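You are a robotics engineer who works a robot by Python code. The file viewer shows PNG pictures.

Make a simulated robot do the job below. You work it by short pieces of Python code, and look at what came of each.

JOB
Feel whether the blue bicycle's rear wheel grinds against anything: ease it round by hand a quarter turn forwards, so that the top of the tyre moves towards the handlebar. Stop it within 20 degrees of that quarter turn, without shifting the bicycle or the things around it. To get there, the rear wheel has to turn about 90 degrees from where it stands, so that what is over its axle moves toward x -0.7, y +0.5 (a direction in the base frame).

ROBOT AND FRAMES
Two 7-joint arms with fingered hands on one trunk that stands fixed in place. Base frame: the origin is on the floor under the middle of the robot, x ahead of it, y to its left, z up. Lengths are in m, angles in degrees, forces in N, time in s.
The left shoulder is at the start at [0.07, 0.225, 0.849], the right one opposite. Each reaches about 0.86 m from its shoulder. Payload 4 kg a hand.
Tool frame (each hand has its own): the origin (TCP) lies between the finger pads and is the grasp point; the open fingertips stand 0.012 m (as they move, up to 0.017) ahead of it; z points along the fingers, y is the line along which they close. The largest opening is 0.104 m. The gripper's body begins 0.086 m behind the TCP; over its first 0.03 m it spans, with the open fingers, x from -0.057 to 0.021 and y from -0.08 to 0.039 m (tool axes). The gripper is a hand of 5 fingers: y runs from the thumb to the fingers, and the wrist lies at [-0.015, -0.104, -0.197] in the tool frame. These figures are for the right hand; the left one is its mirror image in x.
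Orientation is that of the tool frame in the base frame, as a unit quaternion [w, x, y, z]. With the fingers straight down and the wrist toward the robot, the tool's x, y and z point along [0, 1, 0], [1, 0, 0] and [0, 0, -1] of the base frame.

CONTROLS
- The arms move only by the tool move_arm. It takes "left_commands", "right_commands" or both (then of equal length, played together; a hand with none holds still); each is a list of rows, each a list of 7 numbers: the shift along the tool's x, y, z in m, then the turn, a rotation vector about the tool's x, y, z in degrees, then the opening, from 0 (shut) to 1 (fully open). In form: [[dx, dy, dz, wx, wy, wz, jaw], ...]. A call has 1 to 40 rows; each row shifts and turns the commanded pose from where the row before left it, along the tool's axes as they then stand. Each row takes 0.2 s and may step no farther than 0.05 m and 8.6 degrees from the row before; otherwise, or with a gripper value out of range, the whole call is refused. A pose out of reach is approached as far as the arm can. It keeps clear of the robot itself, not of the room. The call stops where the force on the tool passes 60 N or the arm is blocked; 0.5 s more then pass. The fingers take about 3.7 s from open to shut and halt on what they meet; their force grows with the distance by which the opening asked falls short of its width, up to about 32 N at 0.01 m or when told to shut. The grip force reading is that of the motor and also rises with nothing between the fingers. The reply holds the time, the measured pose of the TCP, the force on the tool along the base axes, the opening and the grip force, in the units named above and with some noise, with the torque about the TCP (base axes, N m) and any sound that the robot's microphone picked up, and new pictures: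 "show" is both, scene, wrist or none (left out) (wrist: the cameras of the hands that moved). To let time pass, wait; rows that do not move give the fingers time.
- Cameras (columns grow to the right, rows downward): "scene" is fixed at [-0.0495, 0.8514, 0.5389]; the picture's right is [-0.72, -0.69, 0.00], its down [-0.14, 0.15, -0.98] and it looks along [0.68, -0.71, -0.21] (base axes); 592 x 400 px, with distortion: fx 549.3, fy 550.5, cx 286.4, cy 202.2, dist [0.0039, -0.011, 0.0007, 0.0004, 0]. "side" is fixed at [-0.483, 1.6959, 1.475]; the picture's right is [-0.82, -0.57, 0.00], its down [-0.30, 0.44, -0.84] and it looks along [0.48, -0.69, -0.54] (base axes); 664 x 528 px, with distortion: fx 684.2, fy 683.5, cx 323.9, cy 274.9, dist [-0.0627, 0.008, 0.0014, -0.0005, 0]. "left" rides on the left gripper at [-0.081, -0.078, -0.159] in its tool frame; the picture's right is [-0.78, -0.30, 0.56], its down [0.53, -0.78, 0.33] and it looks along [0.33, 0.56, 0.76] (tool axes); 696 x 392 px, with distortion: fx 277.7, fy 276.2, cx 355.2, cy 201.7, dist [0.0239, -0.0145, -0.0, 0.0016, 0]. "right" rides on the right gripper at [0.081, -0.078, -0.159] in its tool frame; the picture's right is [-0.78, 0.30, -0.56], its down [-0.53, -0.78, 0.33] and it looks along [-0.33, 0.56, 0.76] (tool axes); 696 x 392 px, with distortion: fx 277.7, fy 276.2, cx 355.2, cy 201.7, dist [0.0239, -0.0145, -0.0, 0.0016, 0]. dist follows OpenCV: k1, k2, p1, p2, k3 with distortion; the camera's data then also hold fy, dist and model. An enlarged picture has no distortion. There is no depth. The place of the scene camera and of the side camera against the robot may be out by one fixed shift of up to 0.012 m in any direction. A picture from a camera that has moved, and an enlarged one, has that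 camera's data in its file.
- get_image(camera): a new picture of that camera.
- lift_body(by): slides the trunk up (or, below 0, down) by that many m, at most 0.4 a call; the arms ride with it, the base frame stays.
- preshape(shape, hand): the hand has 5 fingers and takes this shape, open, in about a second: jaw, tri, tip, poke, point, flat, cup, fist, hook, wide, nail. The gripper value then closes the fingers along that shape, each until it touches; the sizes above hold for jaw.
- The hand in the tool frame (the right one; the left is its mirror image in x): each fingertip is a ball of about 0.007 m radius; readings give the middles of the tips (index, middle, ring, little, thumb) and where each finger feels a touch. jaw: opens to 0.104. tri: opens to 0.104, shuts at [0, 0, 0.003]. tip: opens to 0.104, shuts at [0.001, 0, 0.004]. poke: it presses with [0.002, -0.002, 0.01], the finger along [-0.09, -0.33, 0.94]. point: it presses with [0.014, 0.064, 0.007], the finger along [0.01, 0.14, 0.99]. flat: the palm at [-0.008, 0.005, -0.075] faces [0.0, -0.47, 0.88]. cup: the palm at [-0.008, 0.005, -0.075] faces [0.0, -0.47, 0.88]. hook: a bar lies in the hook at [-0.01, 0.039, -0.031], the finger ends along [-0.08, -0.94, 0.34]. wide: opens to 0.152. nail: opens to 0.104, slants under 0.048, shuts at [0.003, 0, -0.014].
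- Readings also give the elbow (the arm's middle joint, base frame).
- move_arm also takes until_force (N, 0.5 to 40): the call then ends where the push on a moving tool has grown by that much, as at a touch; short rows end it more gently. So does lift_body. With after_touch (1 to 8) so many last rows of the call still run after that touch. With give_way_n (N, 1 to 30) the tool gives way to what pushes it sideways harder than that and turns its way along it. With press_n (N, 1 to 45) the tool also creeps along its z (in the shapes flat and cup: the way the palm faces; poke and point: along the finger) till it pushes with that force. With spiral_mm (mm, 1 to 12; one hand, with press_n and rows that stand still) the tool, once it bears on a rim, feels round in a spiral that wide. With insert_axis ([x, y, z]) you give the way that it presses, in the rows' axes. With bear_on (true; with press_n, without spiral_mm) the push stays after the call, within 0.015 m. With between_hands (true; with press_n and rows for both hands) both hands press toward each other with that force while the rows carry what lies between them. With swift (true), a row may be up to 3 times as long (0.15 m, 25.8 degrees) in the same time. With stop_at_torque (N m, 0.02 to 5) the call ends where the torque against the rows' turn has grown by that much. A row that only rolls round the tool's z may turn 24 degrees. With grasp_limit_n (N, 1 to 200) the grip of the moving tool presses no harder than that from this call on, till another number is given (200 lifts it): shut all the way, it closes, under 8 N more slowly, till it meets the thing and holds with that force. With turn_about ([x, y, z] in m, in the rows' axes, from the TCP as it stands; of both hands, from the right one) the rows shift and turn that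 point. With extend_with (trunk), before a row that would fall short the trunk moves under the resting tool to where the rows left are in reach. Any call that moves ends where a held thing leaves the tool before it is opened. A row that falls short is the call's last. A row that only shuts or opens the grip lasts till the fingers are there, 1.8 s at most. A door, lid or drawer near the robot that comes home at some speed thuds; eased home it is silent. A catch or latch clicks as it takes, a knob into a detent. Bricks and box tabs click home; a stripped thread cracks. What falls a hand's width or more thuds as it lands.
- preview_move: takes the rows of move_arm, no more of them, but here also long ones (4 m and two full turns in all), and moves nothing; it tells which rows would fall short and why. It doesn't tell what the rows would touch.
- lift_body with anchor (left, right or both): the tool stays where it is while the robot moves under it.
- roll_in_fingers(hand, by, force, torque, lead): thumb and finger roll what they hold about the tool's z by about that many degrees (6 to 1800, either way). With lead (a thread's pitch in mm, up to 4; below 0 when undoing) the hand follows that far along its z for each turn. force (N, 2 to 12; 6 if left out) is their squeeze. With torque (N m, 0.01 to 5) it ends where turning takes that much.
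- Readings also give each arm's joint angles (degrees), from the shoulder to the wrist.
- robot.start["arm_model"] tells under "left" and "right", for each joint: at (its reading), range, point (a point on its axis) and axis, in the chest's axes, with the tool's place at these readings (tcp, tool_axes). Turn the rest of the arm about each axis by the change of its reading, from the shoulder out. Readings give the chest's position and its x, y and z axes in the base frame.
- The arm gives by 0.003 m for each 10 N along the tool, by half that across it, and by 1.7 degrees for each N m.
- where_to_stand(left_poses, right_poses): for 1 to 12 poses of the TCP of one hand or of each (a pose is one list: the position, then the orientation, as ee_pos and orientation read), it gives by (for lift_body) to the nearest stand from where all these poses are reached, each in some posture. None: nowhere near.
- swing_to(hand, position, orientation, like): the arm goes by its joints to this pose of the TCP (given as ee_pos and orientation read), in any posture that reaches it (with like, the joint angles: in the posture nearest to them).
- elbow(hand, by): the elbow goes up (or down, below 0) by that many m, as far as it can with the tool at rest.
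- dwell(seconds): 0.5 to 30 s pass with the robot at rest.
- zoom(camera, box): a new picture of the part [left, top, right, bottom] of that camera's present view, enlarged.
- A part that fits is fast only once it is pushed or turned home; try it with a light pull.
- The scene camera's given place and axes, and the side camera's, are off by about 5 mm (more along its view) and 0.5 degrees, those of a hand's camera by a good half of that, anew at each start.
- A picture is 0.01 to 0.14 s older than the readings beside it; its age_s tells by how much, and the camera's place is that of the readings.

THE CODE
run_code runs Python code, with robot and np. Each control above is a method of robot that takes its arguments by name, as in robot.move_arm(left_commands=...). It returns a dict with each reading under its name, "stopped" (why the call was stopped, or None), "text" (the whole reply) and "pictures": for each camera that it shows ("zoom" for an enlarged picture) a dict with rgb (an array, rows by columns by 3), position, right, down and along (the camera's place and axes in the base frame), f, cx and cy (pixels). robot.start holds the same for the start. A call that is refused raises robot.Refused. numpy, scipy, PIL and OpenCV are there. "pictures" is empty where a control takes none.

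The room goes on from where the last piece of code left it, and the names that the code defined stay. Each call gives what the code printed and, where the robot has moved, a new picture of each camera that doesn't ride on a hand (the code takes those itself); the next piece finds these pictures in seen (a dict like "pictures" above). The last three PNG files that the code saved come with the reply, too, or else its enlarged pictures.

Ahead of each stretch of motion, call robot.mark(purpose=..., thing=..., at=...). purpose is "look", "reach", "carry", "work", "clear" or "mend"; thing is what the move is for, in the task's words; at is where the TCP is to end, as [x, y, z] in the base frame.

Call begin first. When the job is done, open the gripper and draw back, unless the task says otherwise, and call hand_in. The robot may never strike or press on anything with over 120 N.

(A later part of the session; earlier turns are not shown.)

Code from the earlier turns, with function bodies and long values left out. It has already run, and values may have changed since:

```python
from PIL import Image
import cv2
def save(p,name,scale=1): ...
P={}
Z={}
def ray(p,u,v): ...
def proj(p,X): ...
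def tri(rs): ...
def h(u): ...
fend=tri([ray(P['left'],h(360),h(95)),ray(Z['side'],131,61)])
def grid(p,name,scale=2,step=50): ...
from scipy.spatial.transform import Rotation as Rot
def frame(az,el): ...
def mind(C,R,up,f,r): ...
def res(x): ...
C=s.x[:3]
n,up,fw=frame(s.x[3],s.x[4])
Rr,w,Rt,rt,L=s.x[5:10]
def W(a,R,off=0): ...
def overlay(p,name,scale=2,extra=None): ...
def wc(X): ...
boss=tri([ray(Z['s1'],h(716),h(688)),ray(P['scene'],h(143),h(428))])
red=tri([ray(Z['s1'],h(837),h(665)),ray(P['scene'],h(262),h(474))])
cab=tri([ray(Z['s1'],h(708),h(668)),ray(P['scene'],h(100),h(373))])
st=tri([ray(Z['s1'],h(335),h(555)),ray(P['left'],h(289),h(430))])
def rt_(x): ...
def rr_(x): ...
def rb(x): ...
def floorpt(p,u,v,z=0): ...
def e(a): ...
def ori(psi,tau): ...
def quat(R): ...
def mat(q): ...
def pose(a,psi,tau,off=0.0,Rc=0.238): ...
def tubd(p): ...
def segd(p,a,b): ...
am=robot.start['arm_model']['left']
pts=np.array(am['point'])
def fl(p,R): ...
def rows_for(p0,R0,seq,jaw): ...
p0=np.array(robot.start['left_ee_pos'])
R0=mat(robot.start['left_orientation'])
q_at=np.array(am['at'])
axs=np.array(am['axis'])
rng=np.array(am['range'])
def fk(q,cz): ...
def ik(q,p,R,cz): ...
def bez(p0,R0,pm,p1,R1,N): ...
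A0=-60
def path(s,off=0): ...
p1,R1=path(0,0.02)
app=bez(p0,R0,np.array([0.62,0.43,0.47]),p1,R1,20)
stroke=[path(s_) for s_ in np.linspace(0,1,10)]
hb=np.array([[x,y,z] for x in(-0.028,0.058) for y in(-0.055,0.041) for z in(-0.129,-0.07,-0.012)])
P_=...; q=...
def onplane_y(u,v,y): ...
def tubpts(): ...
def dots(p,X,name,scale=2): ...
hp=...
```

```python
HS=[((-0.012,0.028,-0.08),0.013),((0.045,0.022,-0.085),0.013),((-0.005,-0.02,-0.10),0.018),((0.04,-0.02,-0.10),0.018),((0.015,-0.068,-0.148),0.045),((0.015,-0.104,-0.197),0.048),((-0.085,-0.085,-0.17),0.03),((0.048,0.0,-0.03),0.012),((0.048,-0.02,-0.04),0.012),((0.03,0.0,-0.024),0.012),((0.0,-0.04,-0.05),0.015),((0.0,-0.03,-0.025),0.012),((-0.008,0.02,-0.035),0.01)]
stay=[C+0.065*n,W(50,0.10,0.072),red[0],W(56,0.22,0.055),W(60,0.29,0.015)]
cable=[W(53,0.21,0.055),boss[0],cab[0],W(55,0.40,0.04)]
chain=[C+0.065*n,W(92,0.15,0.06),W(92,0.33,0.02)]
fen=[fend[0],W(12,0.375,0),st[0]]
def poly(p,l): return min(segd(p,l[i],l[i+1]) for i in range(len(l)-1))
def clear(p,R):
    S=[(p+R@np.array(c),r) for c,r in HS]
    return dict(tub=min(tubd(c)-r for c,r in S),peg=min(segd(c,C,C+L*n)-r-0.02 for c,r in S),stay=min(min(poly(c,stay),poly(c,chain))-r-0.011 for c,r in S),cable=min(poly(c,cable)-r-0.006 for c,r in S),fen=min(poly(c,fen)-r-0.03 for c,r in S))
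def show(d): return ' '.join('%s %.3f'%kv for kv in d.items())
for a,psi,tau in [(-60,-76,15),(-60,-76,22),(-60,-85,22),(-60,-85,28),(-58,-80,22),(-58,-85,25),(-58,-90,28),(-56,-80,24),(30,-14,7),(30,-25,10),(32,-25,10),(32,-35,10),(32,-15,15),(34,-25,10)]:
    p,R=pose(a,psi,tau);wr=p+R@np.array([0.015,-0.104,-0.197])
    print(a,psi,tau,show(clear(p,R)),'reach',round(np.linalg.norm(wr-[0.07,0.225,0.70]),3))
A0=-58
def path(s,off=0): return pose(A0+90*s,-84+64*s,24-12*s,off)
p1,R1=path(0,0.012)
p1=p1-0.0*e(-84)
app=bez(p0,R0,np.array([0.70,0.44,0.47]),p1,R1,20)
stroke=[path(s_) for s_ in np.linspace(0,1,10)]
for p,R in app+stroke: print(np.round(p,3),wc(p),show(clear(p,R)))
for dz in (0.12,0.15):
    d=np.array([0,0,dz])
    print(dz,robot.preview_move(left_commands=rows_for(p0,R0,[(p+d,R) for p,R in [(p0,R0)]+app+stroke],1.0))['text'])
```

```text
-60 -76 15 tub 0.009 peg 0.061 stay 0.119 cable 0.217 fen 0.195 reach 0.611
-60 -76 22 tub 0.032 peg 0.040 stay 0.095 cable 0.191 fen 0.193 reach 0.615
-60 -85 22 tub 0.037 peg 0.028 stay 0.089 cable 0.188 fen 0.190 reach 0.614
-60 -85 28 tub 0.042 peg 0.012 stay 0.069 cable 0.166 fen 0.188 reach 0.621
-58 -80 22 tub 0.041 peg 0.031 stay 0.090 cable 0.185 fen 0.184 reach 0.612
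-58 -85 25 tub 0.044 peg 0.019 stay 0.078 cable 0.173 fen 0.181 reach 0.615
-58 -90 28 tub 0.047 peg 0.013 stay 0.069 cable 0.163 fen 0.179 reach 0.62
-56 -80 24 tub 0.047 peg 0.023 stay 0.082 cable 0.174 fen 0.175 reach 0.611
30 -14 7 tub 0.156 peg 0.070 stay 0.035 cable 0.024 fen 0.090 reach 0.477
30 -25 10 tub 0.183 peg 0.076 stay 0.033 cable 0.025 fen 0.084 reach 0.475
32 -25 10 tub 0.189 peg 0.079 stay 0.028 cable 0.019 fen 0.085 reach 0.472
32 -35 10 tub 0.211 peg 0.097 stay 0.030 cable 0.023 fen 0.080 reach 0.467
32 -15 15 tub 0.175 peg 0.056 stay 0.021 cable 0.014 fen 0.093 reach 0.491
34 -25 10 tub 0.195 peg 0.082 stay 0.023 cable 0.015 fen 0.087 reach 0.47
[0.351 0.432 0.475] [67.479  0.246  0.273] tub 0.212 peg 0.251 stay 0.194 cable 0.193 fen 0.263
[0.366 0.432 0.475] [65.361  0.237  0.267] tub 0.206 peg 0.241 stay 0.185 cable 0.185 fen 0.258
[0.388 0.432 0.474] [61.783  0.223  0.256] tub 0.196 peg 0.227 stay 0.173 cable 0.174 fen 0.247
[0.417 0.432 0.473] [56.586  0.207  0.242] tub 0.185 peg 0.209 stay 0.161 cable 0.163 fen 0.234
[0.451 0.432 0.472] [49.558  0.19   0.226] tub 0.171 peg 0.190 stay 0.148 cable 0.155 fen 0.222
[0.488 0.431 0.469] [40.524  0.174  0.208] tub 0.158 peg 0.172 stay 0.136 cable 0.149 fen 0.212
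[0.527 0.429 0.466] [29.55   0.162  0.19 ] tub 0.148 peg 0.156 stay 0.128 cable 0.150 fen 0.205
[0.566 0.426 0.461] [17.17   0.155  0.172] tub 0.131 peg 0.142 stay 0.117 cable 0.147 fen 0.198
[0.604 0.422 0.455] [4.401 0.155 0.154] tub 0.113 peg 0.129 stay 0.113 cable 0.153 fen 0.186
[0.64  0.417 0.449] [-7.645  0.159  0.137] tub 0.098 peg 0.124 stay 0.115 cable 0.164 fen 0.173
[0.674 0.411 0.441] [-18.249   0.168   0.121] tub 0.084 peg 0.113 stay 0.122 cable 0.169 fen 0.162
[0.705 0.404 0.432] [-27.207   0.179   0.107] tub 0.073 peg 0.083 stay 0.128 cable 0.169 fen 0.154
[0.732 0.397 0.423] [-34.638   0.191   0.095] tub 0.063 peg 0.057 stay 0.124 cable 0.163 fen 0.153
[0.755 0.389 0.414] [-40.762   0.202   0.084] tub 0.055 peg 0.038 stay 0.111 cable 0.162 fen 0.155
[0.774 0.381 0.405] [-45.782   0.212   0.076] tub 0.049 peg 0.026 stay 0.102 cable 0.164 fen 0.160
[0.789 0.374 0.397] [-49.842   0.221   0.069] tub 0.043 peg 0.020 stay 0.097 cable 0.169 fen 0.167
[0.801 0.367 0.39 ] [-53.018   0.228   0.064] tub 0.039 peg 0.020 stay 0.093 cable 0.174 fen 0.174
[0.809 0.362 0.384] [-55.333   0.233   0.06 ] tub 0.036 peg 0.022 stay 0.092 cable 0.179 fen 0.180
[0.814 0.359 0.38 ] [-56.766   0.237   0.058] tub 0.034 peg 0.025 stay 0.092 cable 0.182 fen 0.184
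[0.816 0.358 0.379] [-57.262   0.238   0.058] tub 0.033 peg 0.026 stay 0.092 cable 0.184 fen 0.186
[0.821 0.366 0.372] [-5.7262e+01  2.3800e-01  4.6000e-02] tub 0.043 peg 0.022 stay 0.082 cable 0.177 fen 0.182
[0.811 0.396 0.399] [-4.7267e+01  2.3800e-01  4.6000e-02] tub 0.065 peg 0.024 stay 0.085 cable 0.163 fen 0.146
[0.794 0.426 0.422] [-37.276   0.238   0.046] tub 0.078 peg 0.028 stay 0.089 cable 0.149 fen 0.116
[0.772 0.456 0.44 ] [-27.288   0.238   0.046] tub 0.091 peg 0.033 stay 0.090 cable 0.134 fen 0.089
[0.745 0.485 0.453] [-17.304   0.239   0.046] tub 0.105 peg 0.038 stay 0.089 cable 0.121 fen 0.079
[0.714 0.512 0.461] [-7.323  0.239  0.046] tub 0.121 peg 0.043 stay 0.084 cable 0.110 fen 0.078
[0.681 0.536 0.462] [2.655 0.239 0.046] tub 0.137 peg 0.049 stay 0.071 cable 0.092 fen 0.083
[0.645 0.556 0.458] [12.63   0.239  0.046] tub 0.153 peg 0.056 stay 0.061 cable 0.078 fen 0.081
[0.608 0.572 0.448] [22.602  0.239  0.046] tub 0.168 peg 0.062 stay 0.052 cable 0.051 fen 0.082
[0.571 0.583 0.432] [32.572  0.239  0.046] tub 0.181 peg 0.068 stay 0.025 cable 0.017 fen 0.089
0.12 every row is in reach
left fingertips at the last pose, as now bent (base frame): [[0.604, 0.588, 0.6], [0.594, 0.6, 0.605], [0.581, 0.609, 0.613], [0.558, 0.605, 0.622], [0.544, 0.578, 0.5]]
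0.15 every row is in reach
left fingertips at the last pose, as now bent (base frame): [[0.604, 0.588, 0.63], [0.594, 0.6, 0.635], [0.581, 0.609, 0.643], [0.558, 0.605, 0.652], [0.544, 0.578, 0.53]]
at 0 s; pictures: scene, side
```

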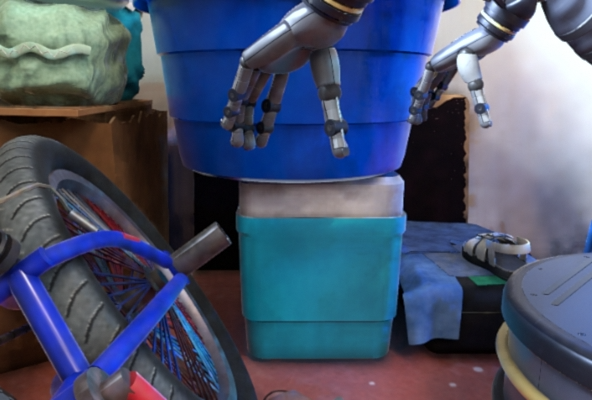

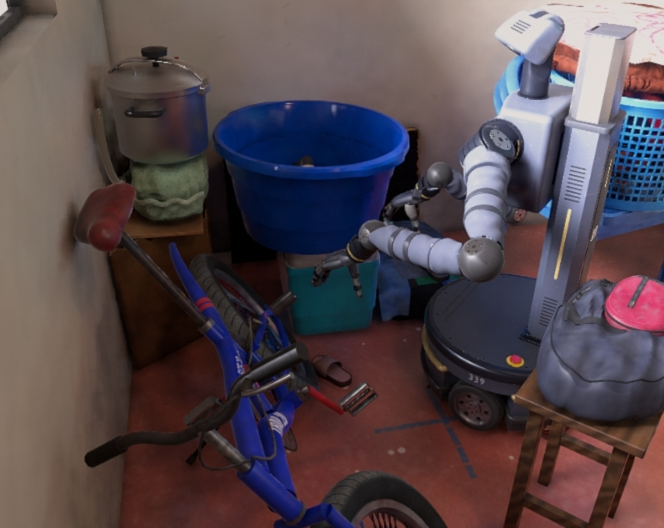

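```python
def path(s,off=0): return pose(A0+90*s,-80+55*s,21-12*s,off)
def cur(r): return np.array(r['left_ee_pos']),mat(r['left_orientation'])
p1,R1=path(0,0.012)
robot.mark(purpose='reach',thing="the blue bicycle's rear wheel",at=[float(t) for t in path(0)[0]])
r=robot.lift_body(by=-0.14,anchor='left');print(r['text'])
if r['stopped'] is None:
    r=robot.preshape(shape='poke',hand='left');print(r['left_fingertips'],r['left_gripper_width'])
    pc,Rc=cur(r)
    app=bez(pc,Rc,np.array([0.70,0.44,0.48]),p1,R1,20)
    print(robot.preview_move(left_commands=rows_for(pc,Rc,app+[path(s_) for s_ in np.linspace(0,1,10)],1.0))['text'])
    for p,R in app[9:]: print(np.round(p,3),show(clear(p,R)))
    save(robot.get_image(camera='left')['pictures']['left'],'left.png',2)
```

```text
time_s: 2.5
left_ee_pos: [0.3456, 0.4322, 0.475]
left_orientation: [0.0, 0.707, 0.708, 0.0]
left_force: [0.7, -1.0, 0.1]
left_wrist_torque: [-0.05, 0.0, 0.0]
left_gripper_width: 0.1039
left_grip_force: 0.1
left_shape: jaw
left_fingertips: [[-0.0061, 0.0578, 0.0031], [0.0107, 0.0595, 0.0037], [0.0282, 0.0602, 0.0], [0.0435, 0.0567, -0.0186], [0.0004, -0.0582, 0.0021]]
left_joint angles: [-57.9, 59.0, 61.6, 135.0, 67.5, -65.7, 18.3]
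left_elbow: [-0.0605, 0.5184, 0.6172]
right_ee_pos: [0.3655, 0.0695, 0.3437]
right_orientation: [0.0, 0.706, 0.708, -0.001]
right_force: [0.1, 0.5, 0.0]
right_wrist_torque: [-0.02, 0.01, -0.02]
right_gripper_width: 0.1038
right_grip_force: 0.0
right_shape: jaw
right_fingertips: [[0.0058, 0.0578, 0.0025], [-0.0113, 0.0595, 0.0047], [-0.0273, 0.0587, 0.0004], [-0.0428, 0.0576, -0.0193], [0.0009, -0.0587, 0.0023]]
right_joint angles: [6.0, -6.4, -55.9, 115.2, -29.1, -99.9, 45.0]
right_elbow: [0.1164, -0.1691, 0.385]
trunk travel left (down, up): [-0.204, 0.736]
chest position: [0.0001, 0.0001, 0.7082]
chest axes: [[1.0, 0.0, -0.0002], [0.0, 1.0, -0.0003], [0.0002, 0.0003, 1.0]]
[[0.0001, 0.0059, 0.0052], [0.0086, -0.0035, -0.042], [0.0254, -0.0075, -0.0503], [0.0374, -0.0095, -0.0577], [-0.011, 0.0, -0.0375]] 0.0001
every row is in reach
left fingertips at the last pose, as now bent (base frame): [[0.578, 0.585, 0.436], [0.54, 0.559, 0.452], [0.524, 0.564, 0.459], [0.511, 0.568, 0.465], [0.558, 0.548, 0.447]]
[0.64  0.418 0.453] tub 0.095 peg 0.127 stay 0.119 cable 0.169 fen 0.173
[0.674 0.411 0.446] tub 0.081 peg 0.115 stay 0.126 cable 0.178 fen 0.162
[0.705 0.405 0.437] tub 0.069 peg 0.085 stay 0.132 cable 0.177 fen 0.155
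[0.731 0.397 0.427] tub 0.060 peg 0.061 stay 0.132 cable 0.175 fen 0.153
[0.754 0.389 0.418] tub 0.052 peg 0.043 stay 0.122 cable 0.174 fen 0.157
[0.774 0.381 0.408] tub 0.045 peg 0.033 stay 0.113 cable 0.177 fen 0.161
[0.789 0.374 0.399] tub 0.040 peg 0.030 stay 0.107 cable 0.181 fen 0.168
[0.801 0.367 0.391] tub 0.036 peg 0.031 stay 0.104 cable 0.186 fen 0.176
[0.809 0.362 0.385] tub 0.033 peg 0.034 stay 0.103 cable 0.191 fen 0.182
[0.814 0.359 0.38 ] tub 0.031 peg 0.037 stay 0.103 cable 0.195 fen 0.187
[0.815 0.358 0.379] tub 0.031 peg 0.038 stay 0.104 cable 0.196 fen 0.188
at 4 s; pictures: scene, side, left.png
```

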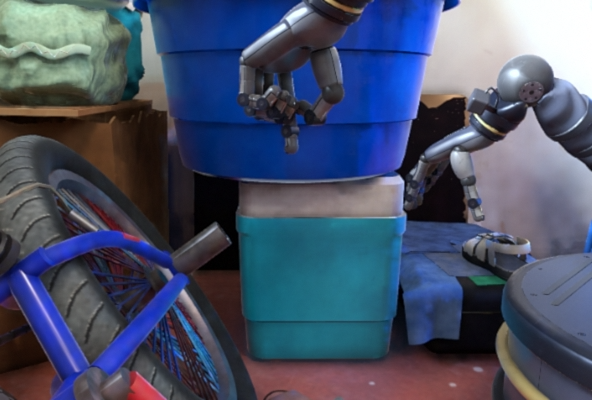

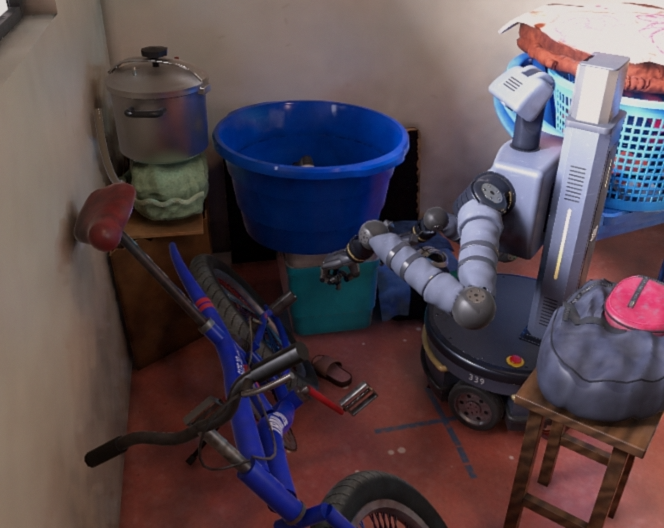

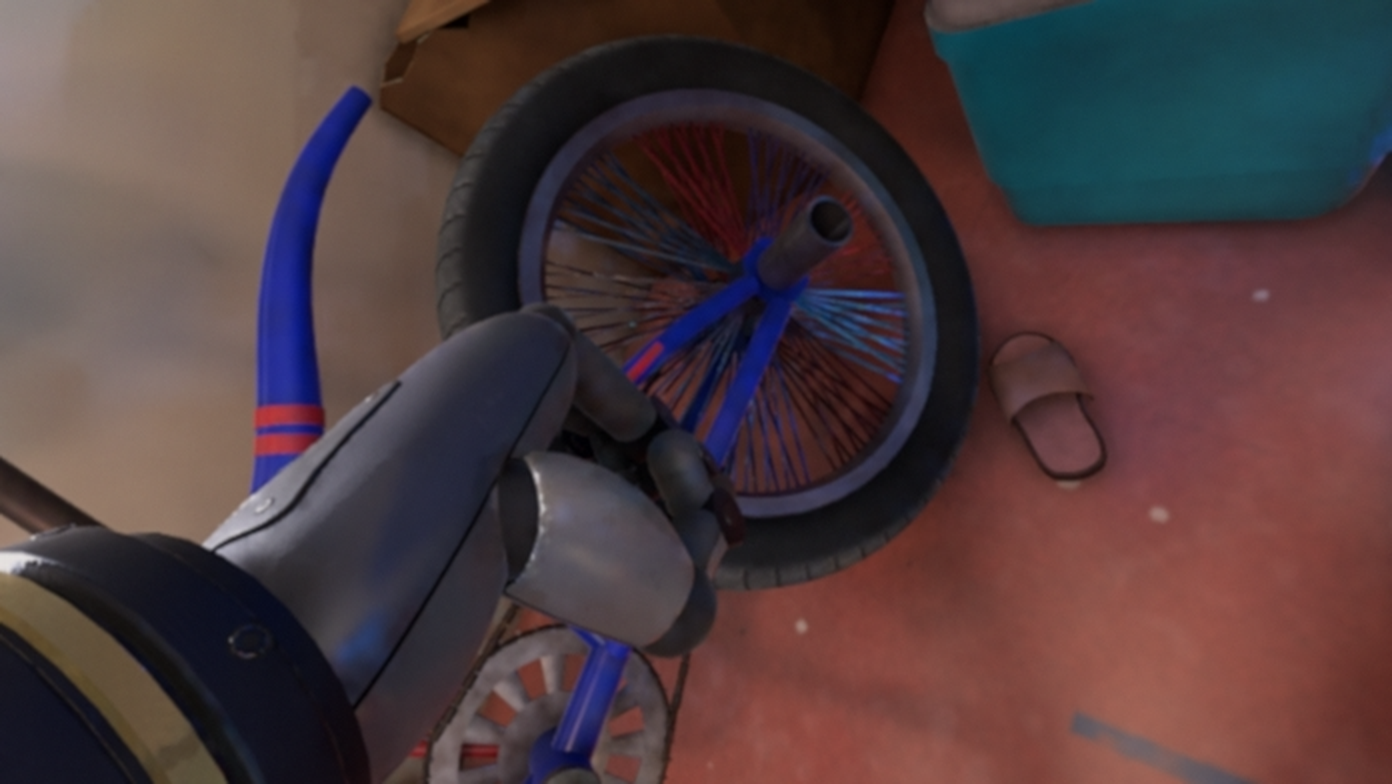

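```python
P['left0']=robot.get_image(camera='left')['pictures']['left']
tipc=np.array([0.0,0.005,0.005])
p1,R1=path(0,0.012)
app=bez(pc,Rc,np.array([0.70,0.44,0.48]),p1,R1,20)
def brief(r):
    p,R=cur(r);tip=p+R@np.array(r['left_fingertips'][0]);F=np.array(r['left_force']);a=wc(tip)[0]
    print('stopped',r['stopped'],'tip',wc(tip).tolist(),'F n/rad/tan',np.round([F@n,F@e(a),F@e(a+90)],1))
    print('\n'.join(l for l in r['text'].split('\n') if not l.startswith('right') and not l.startswith('chest a')))
r=robot.move_arm(left_commands=rows_for(pc,Rc,app[:15],1.0),show='wrist');brief(r)
overlay(r['pictures']['left'],'o1.png',extra=[W(A0,0.238,rt)])
grid(robot.zoom(camera='scene',box=[0,60,340,290])['pictures']['zoom'],'z1.png')
grid(robot.zoom(camera='side',box=[165,190,365,349])['pictures']['zoom'],'z2.png')
```

```text
stopped None tip [-46.268, 0.215, 0.077] F n/rad/tan [-0.4 -0.2  0.3]
time_s: 8.3
left_ee_pos: [0.7733, 0.3801, 0.4088]
left_orientation: [-0.041, 0.765, 0.412, 0.494]
left_force: [-0.1, 0.5, -0.1]
left_wrist_torque: [0.0, 0.02, 0.0]
left_gripper_width: 0.0001
left_grip_force: 0.0
left_shape: poke
left_fingertips: [[-0.0022, 0.0015, 0.0023], [0.0087, -0.0039, -0.0473], [0.0256, -0.0073, -0.0551], [0.0376, -0.0091, -0.062], [-0.0059, -0.0029, -0.0411]]
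left_joint angles: [37.8, 34.3, -31.6, 66.0, 9.1, -14.0, -17.4]
left_elbow: [0.2552, 0.4045, 0.4995]
left joints allow a turn about the tool's z of: [40.0, -60.0]
trunk travel left (down, up): [-0.204, 0.736]
chest position: [0.0, 0.0, 0.708]
at 8 s; pictures: scene, side, o1.png, z1.png, z2.png
```

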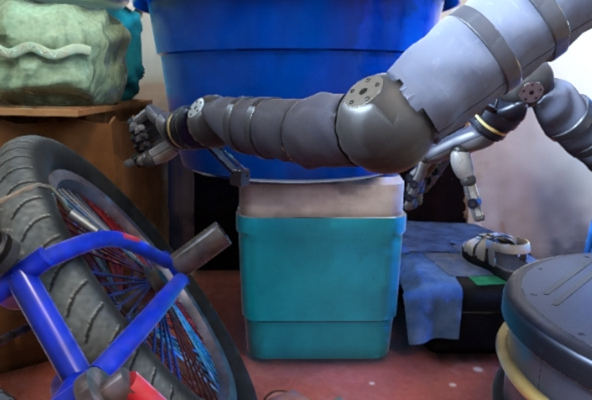

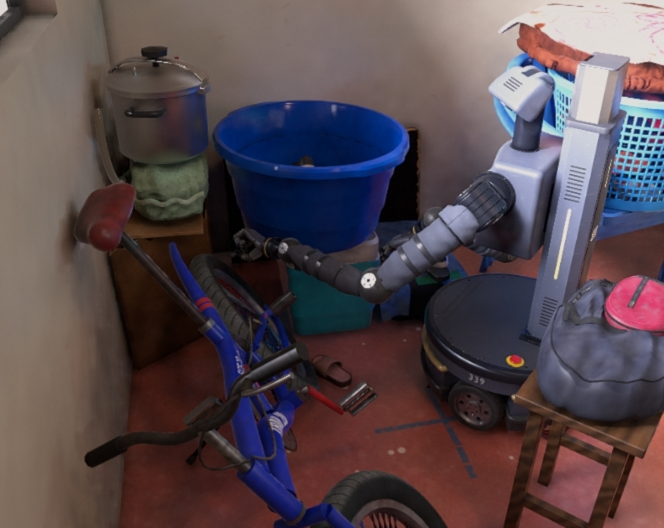

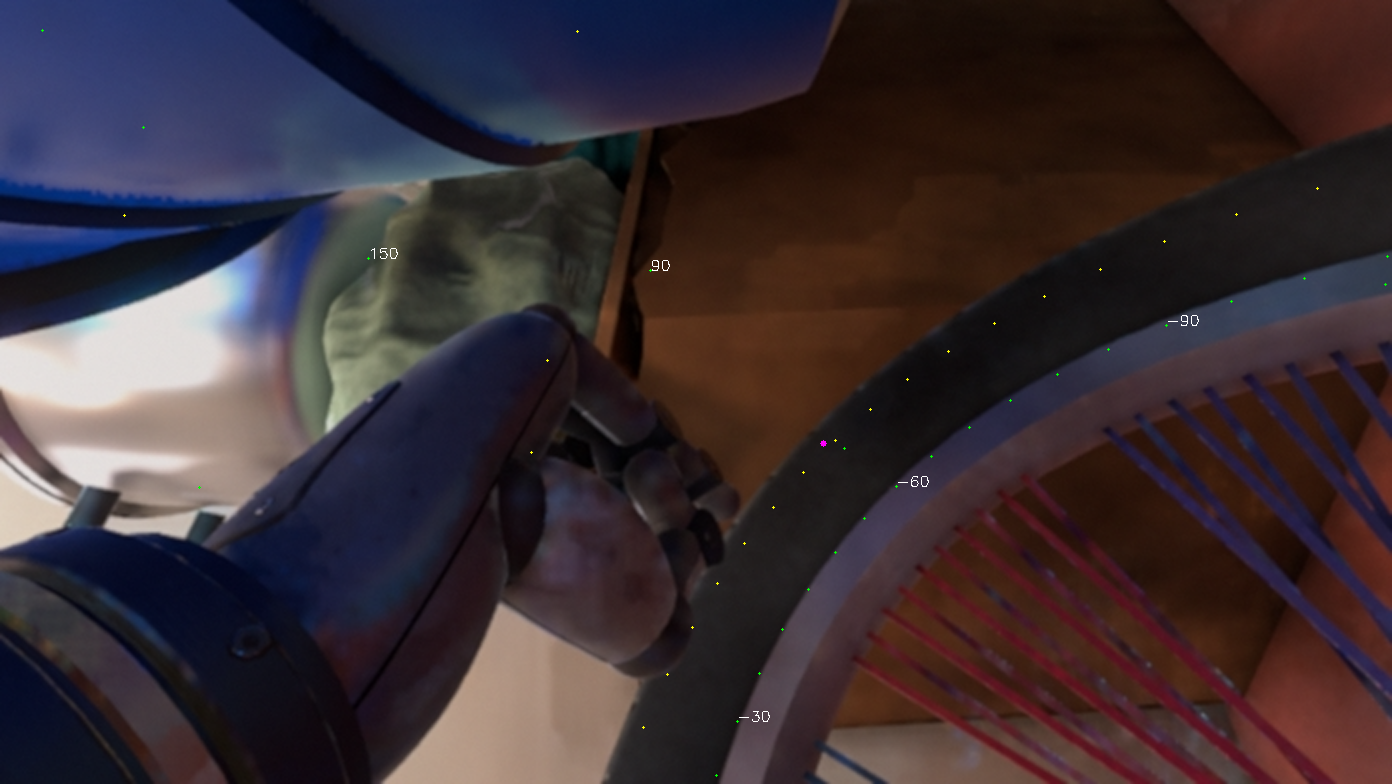

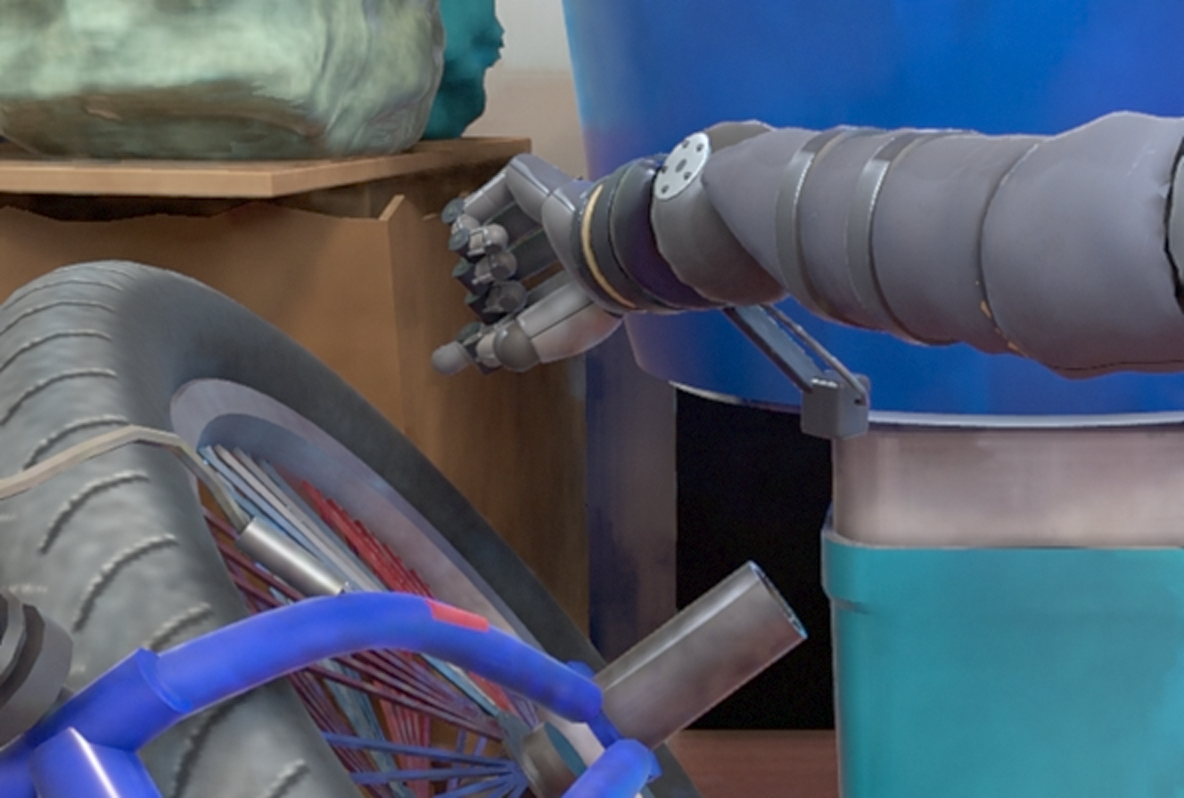

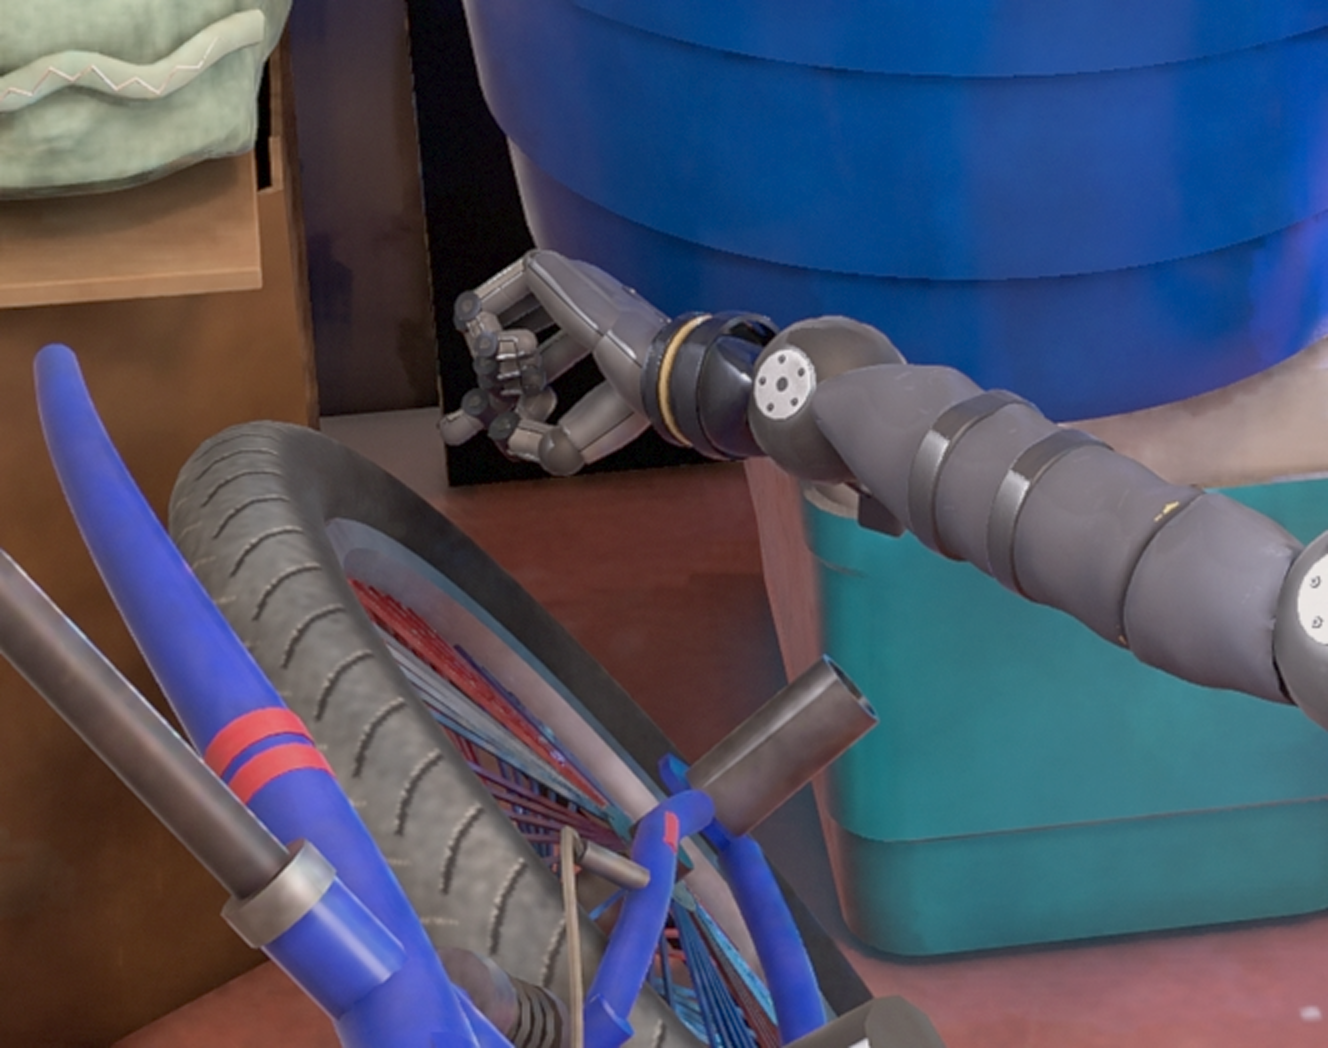

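```python
P['left1']=r['pictures']['left']
za=robot.zoom(camera='scene',box=[0,60,340,290])['pictures']['zoom'];zb=robot.zoom(camera='side',box=[165,190,365,349])['pictures']['zoom']
bc=tri([ray(za,h(270),h(185)),ray(zb,h(260),h(278))]);print('board corner',bc)
tipc=np.array([-0.0025,0.001,0.003])
pe,Re=path(0,0.008)
print(np.round(pe,3),show(clear(pe,Re)),'board',min(np.linalg.norm(pe+Re@np.array(c)-bc[0])-q_ for c,q_ in HS))
if bc[0][0]>0.9:
    pa,Ra=app[14];rv=Rot.from_matrix(Ra.T@Re).as_rotvec()
    seq=[(pa+(pe-pa)*u,Ra@Rot.from_rotvec(rv*u).as_matrix()) for u in (0.15,0.4,0.65,0.87,1.0)]
    r=robot.move_arm(left_commands=rows_for(pa,Ra,seq,1.0));brief(r)
    if r['stopped'] is None and np.linalg.norm(r['left_force'])<3:
        r=robot.move_arm(left_commands=rows_for(pe,Re,[path(0,o) for o in np.arange(0.006,-0.0121,-0.002)],1.0),until_force=3,show='wrist');brief(r)
        overlay(r['pictures']['left'],'o1.png',extra=[W(A0,0.238,rt)])
grid(robot.zoom(camera='scene',box=[0,60,340,290])['pictures']['zoom'],'z1.png')
grid(robot.zoom(camera='side',box=[165,190,365,349])['pictures']['zoom'],'z2.png')
```

```text
board corner (array([0.82523135, 0.4341972 , 0.49611003]), [0.0012441803304001264, 0.0012441803303998018])
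[0.817 0.361 0.376] tub 0.035 peg 0.036 stay 0.099 cable 0.193 fen 0.187 board 0.08038897997339486
at 8 s; pictures: z1.png, z2.png
```

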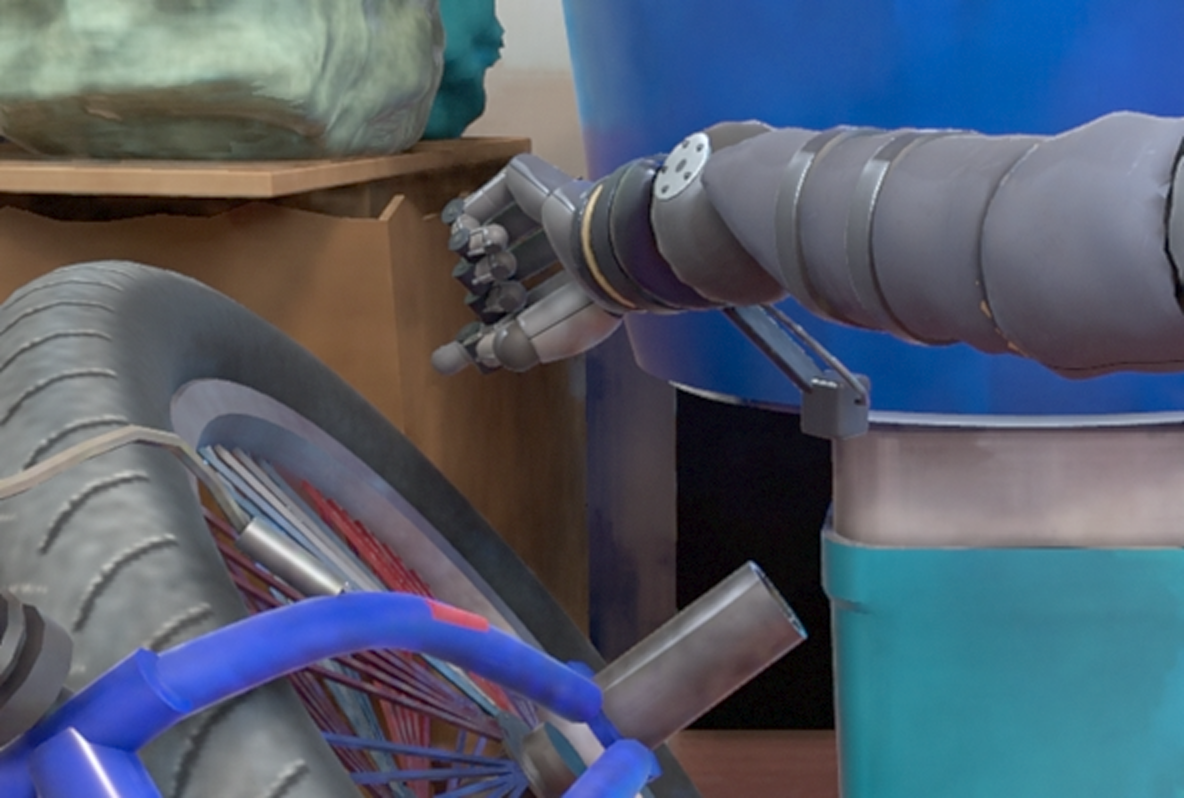

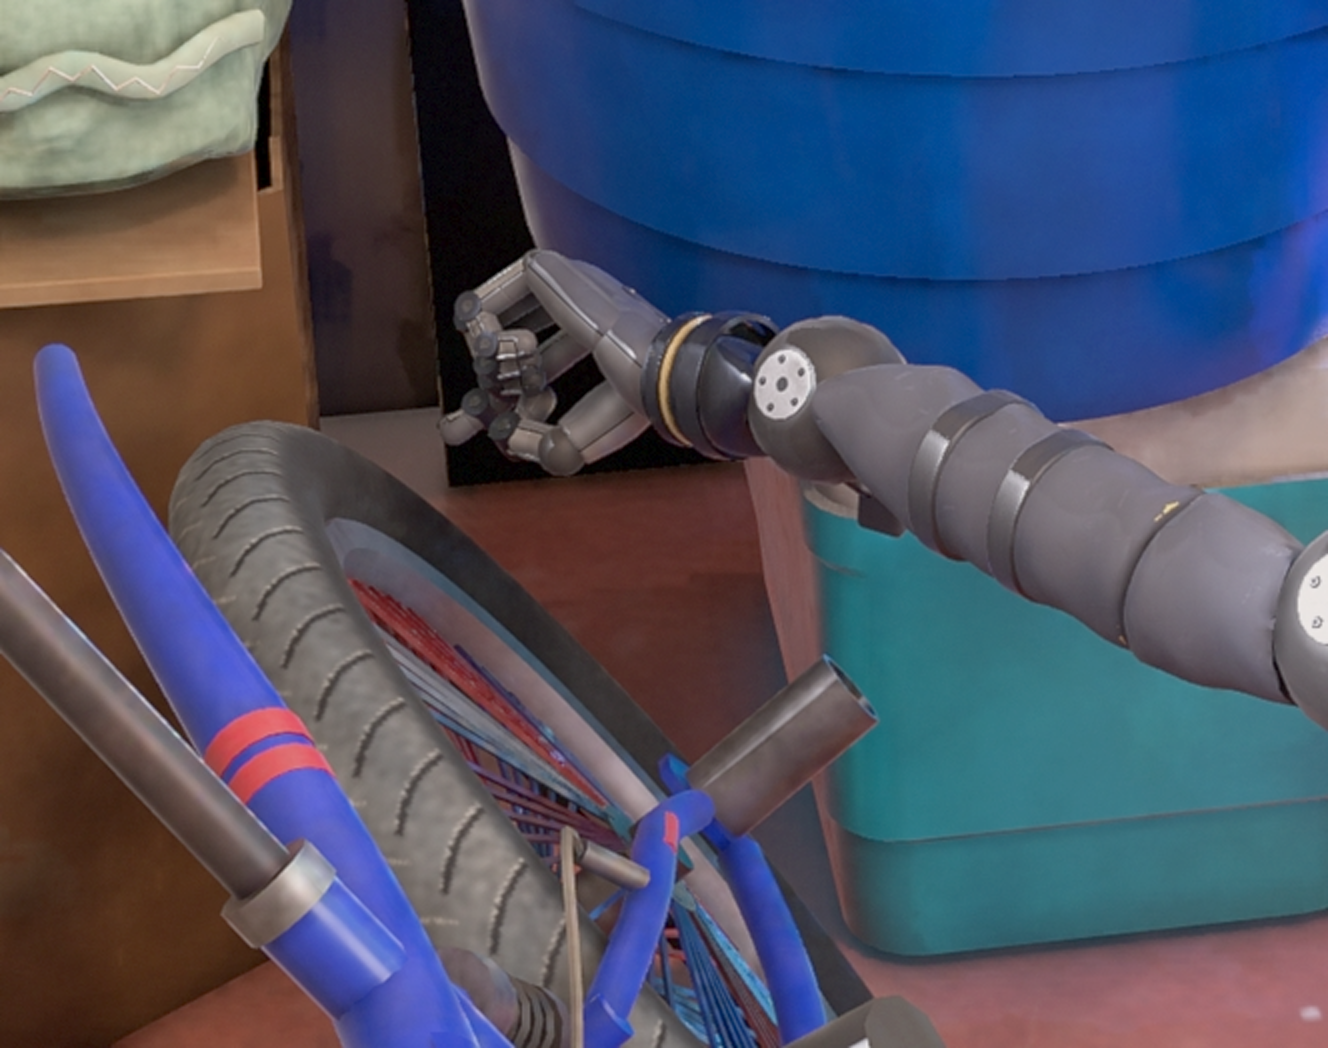

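```python
bc2=tri([ray(za,h(529),h(146)),ray(P['left1'],h(647),h(130))]);print('far corner?',bc2)
zt=bc[0][2]
print('far',floorpt(zb,h(252),h(155),zt+0.006),'left',floorpt(zb,h(2),h(296),zt),floorpt(P['left'],h(400),h(38),zt),floorpt(P['left'],h(485),h(0),zt-0.006))
print(wc(bc[0]))
pa,Ra=cur(r)
for nm,a_,b_ in [('little PIP',(455,211),(467,307)),('little knuckle',(527,167),(541,266)),('index tip',(447,358),(455,429)),('thumb joint',(515,348),(562,452))]:
    t=tri([ray(za,h(a_[0]),h(a_[1])),ray(zb,h(b_[0]),h(b_[1]))]);print(nm,np.round(t[0],3),np.round(Ra.T@(t[0]-pa),3),np.round(t[1],4))
print('true tip',pa+Ra@np.array(r['left_fingertips'][0]))
B0=bc[0];B1=floorpt(zb,h(252),h(155),zt+0.006)-[0,0,0.006];B2=floorpt(P['left'],h(400),h(38),zt)
ed=[B0+(B1-B0)*t for t in np.linspace(0,1,6)]+[B0+(B2-B0)*t for t in np.linspace(0,1,10)]
dots(P['left1'],ed,'o1.png');dots(P['left'],ed,'o2.png');dots(za,ed,'o3.png')
HS2=HS+[((x,0.03,z),0.011) for x,z in [(0.042,-0.048),(0.027,-0.038),(0.01,-0.032),(-0.008,-0.035)]]
for s_ in np.linspace(0,0.7,15):
    p,R=path(s_);d=[poly(p+R@np.array(c),[B1,B0,B2])-q_-0.006 for c,q_ in HS2]
    print(round(A0+90*s_),round(min(d),3),HS2[int(np.argmin(d))][0])
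```

```text
far corner? (array([1.02345496, 0.17715352, 0.49051413]), [0.018854001057810727, 0.01885400105781089])
far [0.90306179 0.35720204 0.50211003] left [0.90845164 0.51428964 0.49611003] [0.99104345 0.59404972 0.49611003] [0.86862888 0.47630513 0.49011003]
[-32.103   0.312   0.069]
little PIP [0.744 0.386 0.485] [ 0.059  0.003 -0.057] [0.0017 0.0017]
little knuckle [0.717 0.365 0.505] [ 0.057  0.005 -0.097] [0.002 0.002]
index tip [0.758 0.386 0.416] [ 0.007 -0.012 -0.012] [0.0013 0.0013]
thumb joint [0.691 0.39  0.428] [ 0.007 -0.056 -0.065] [0.0002 0.0002]
true tip [0.77558454 0.3788969  0.40640972]
-58 0.07 (0.048, 0.0, -0.03)
-54 0.057 (0.048, 0.0, -0.03)
-49 0.046 (0.048, 0.0, -0.03)
-44 0.038 (0.048, 0.0, -0.03)
-40 0.034 (0.042, 0.03, -0.048)
-36 0.033 (0.027, 0.03, -0.038)
-31 0.038 (0.027, 0.03, -0.038)
-27 0.044 (0.01, 0.03, -0.032)
-22 0.056 (-0.008, 0.03, -0.035)
-18 0.068 (-0.008, 0.03, -0.035)
-13 0.082 (-0.008, 0.03, -0.035)
-9 0.099 (-0.008, 0.03, -0.035)
-4 0.117 (-0.008, 0.03, -0.035)
0 0.135 (-0.008, 0.03, -0.035)
5 0.154 (-0.008, 0.03, -0.035)
at 8 s; pictures: o1.png, o2.png, o3.png
```

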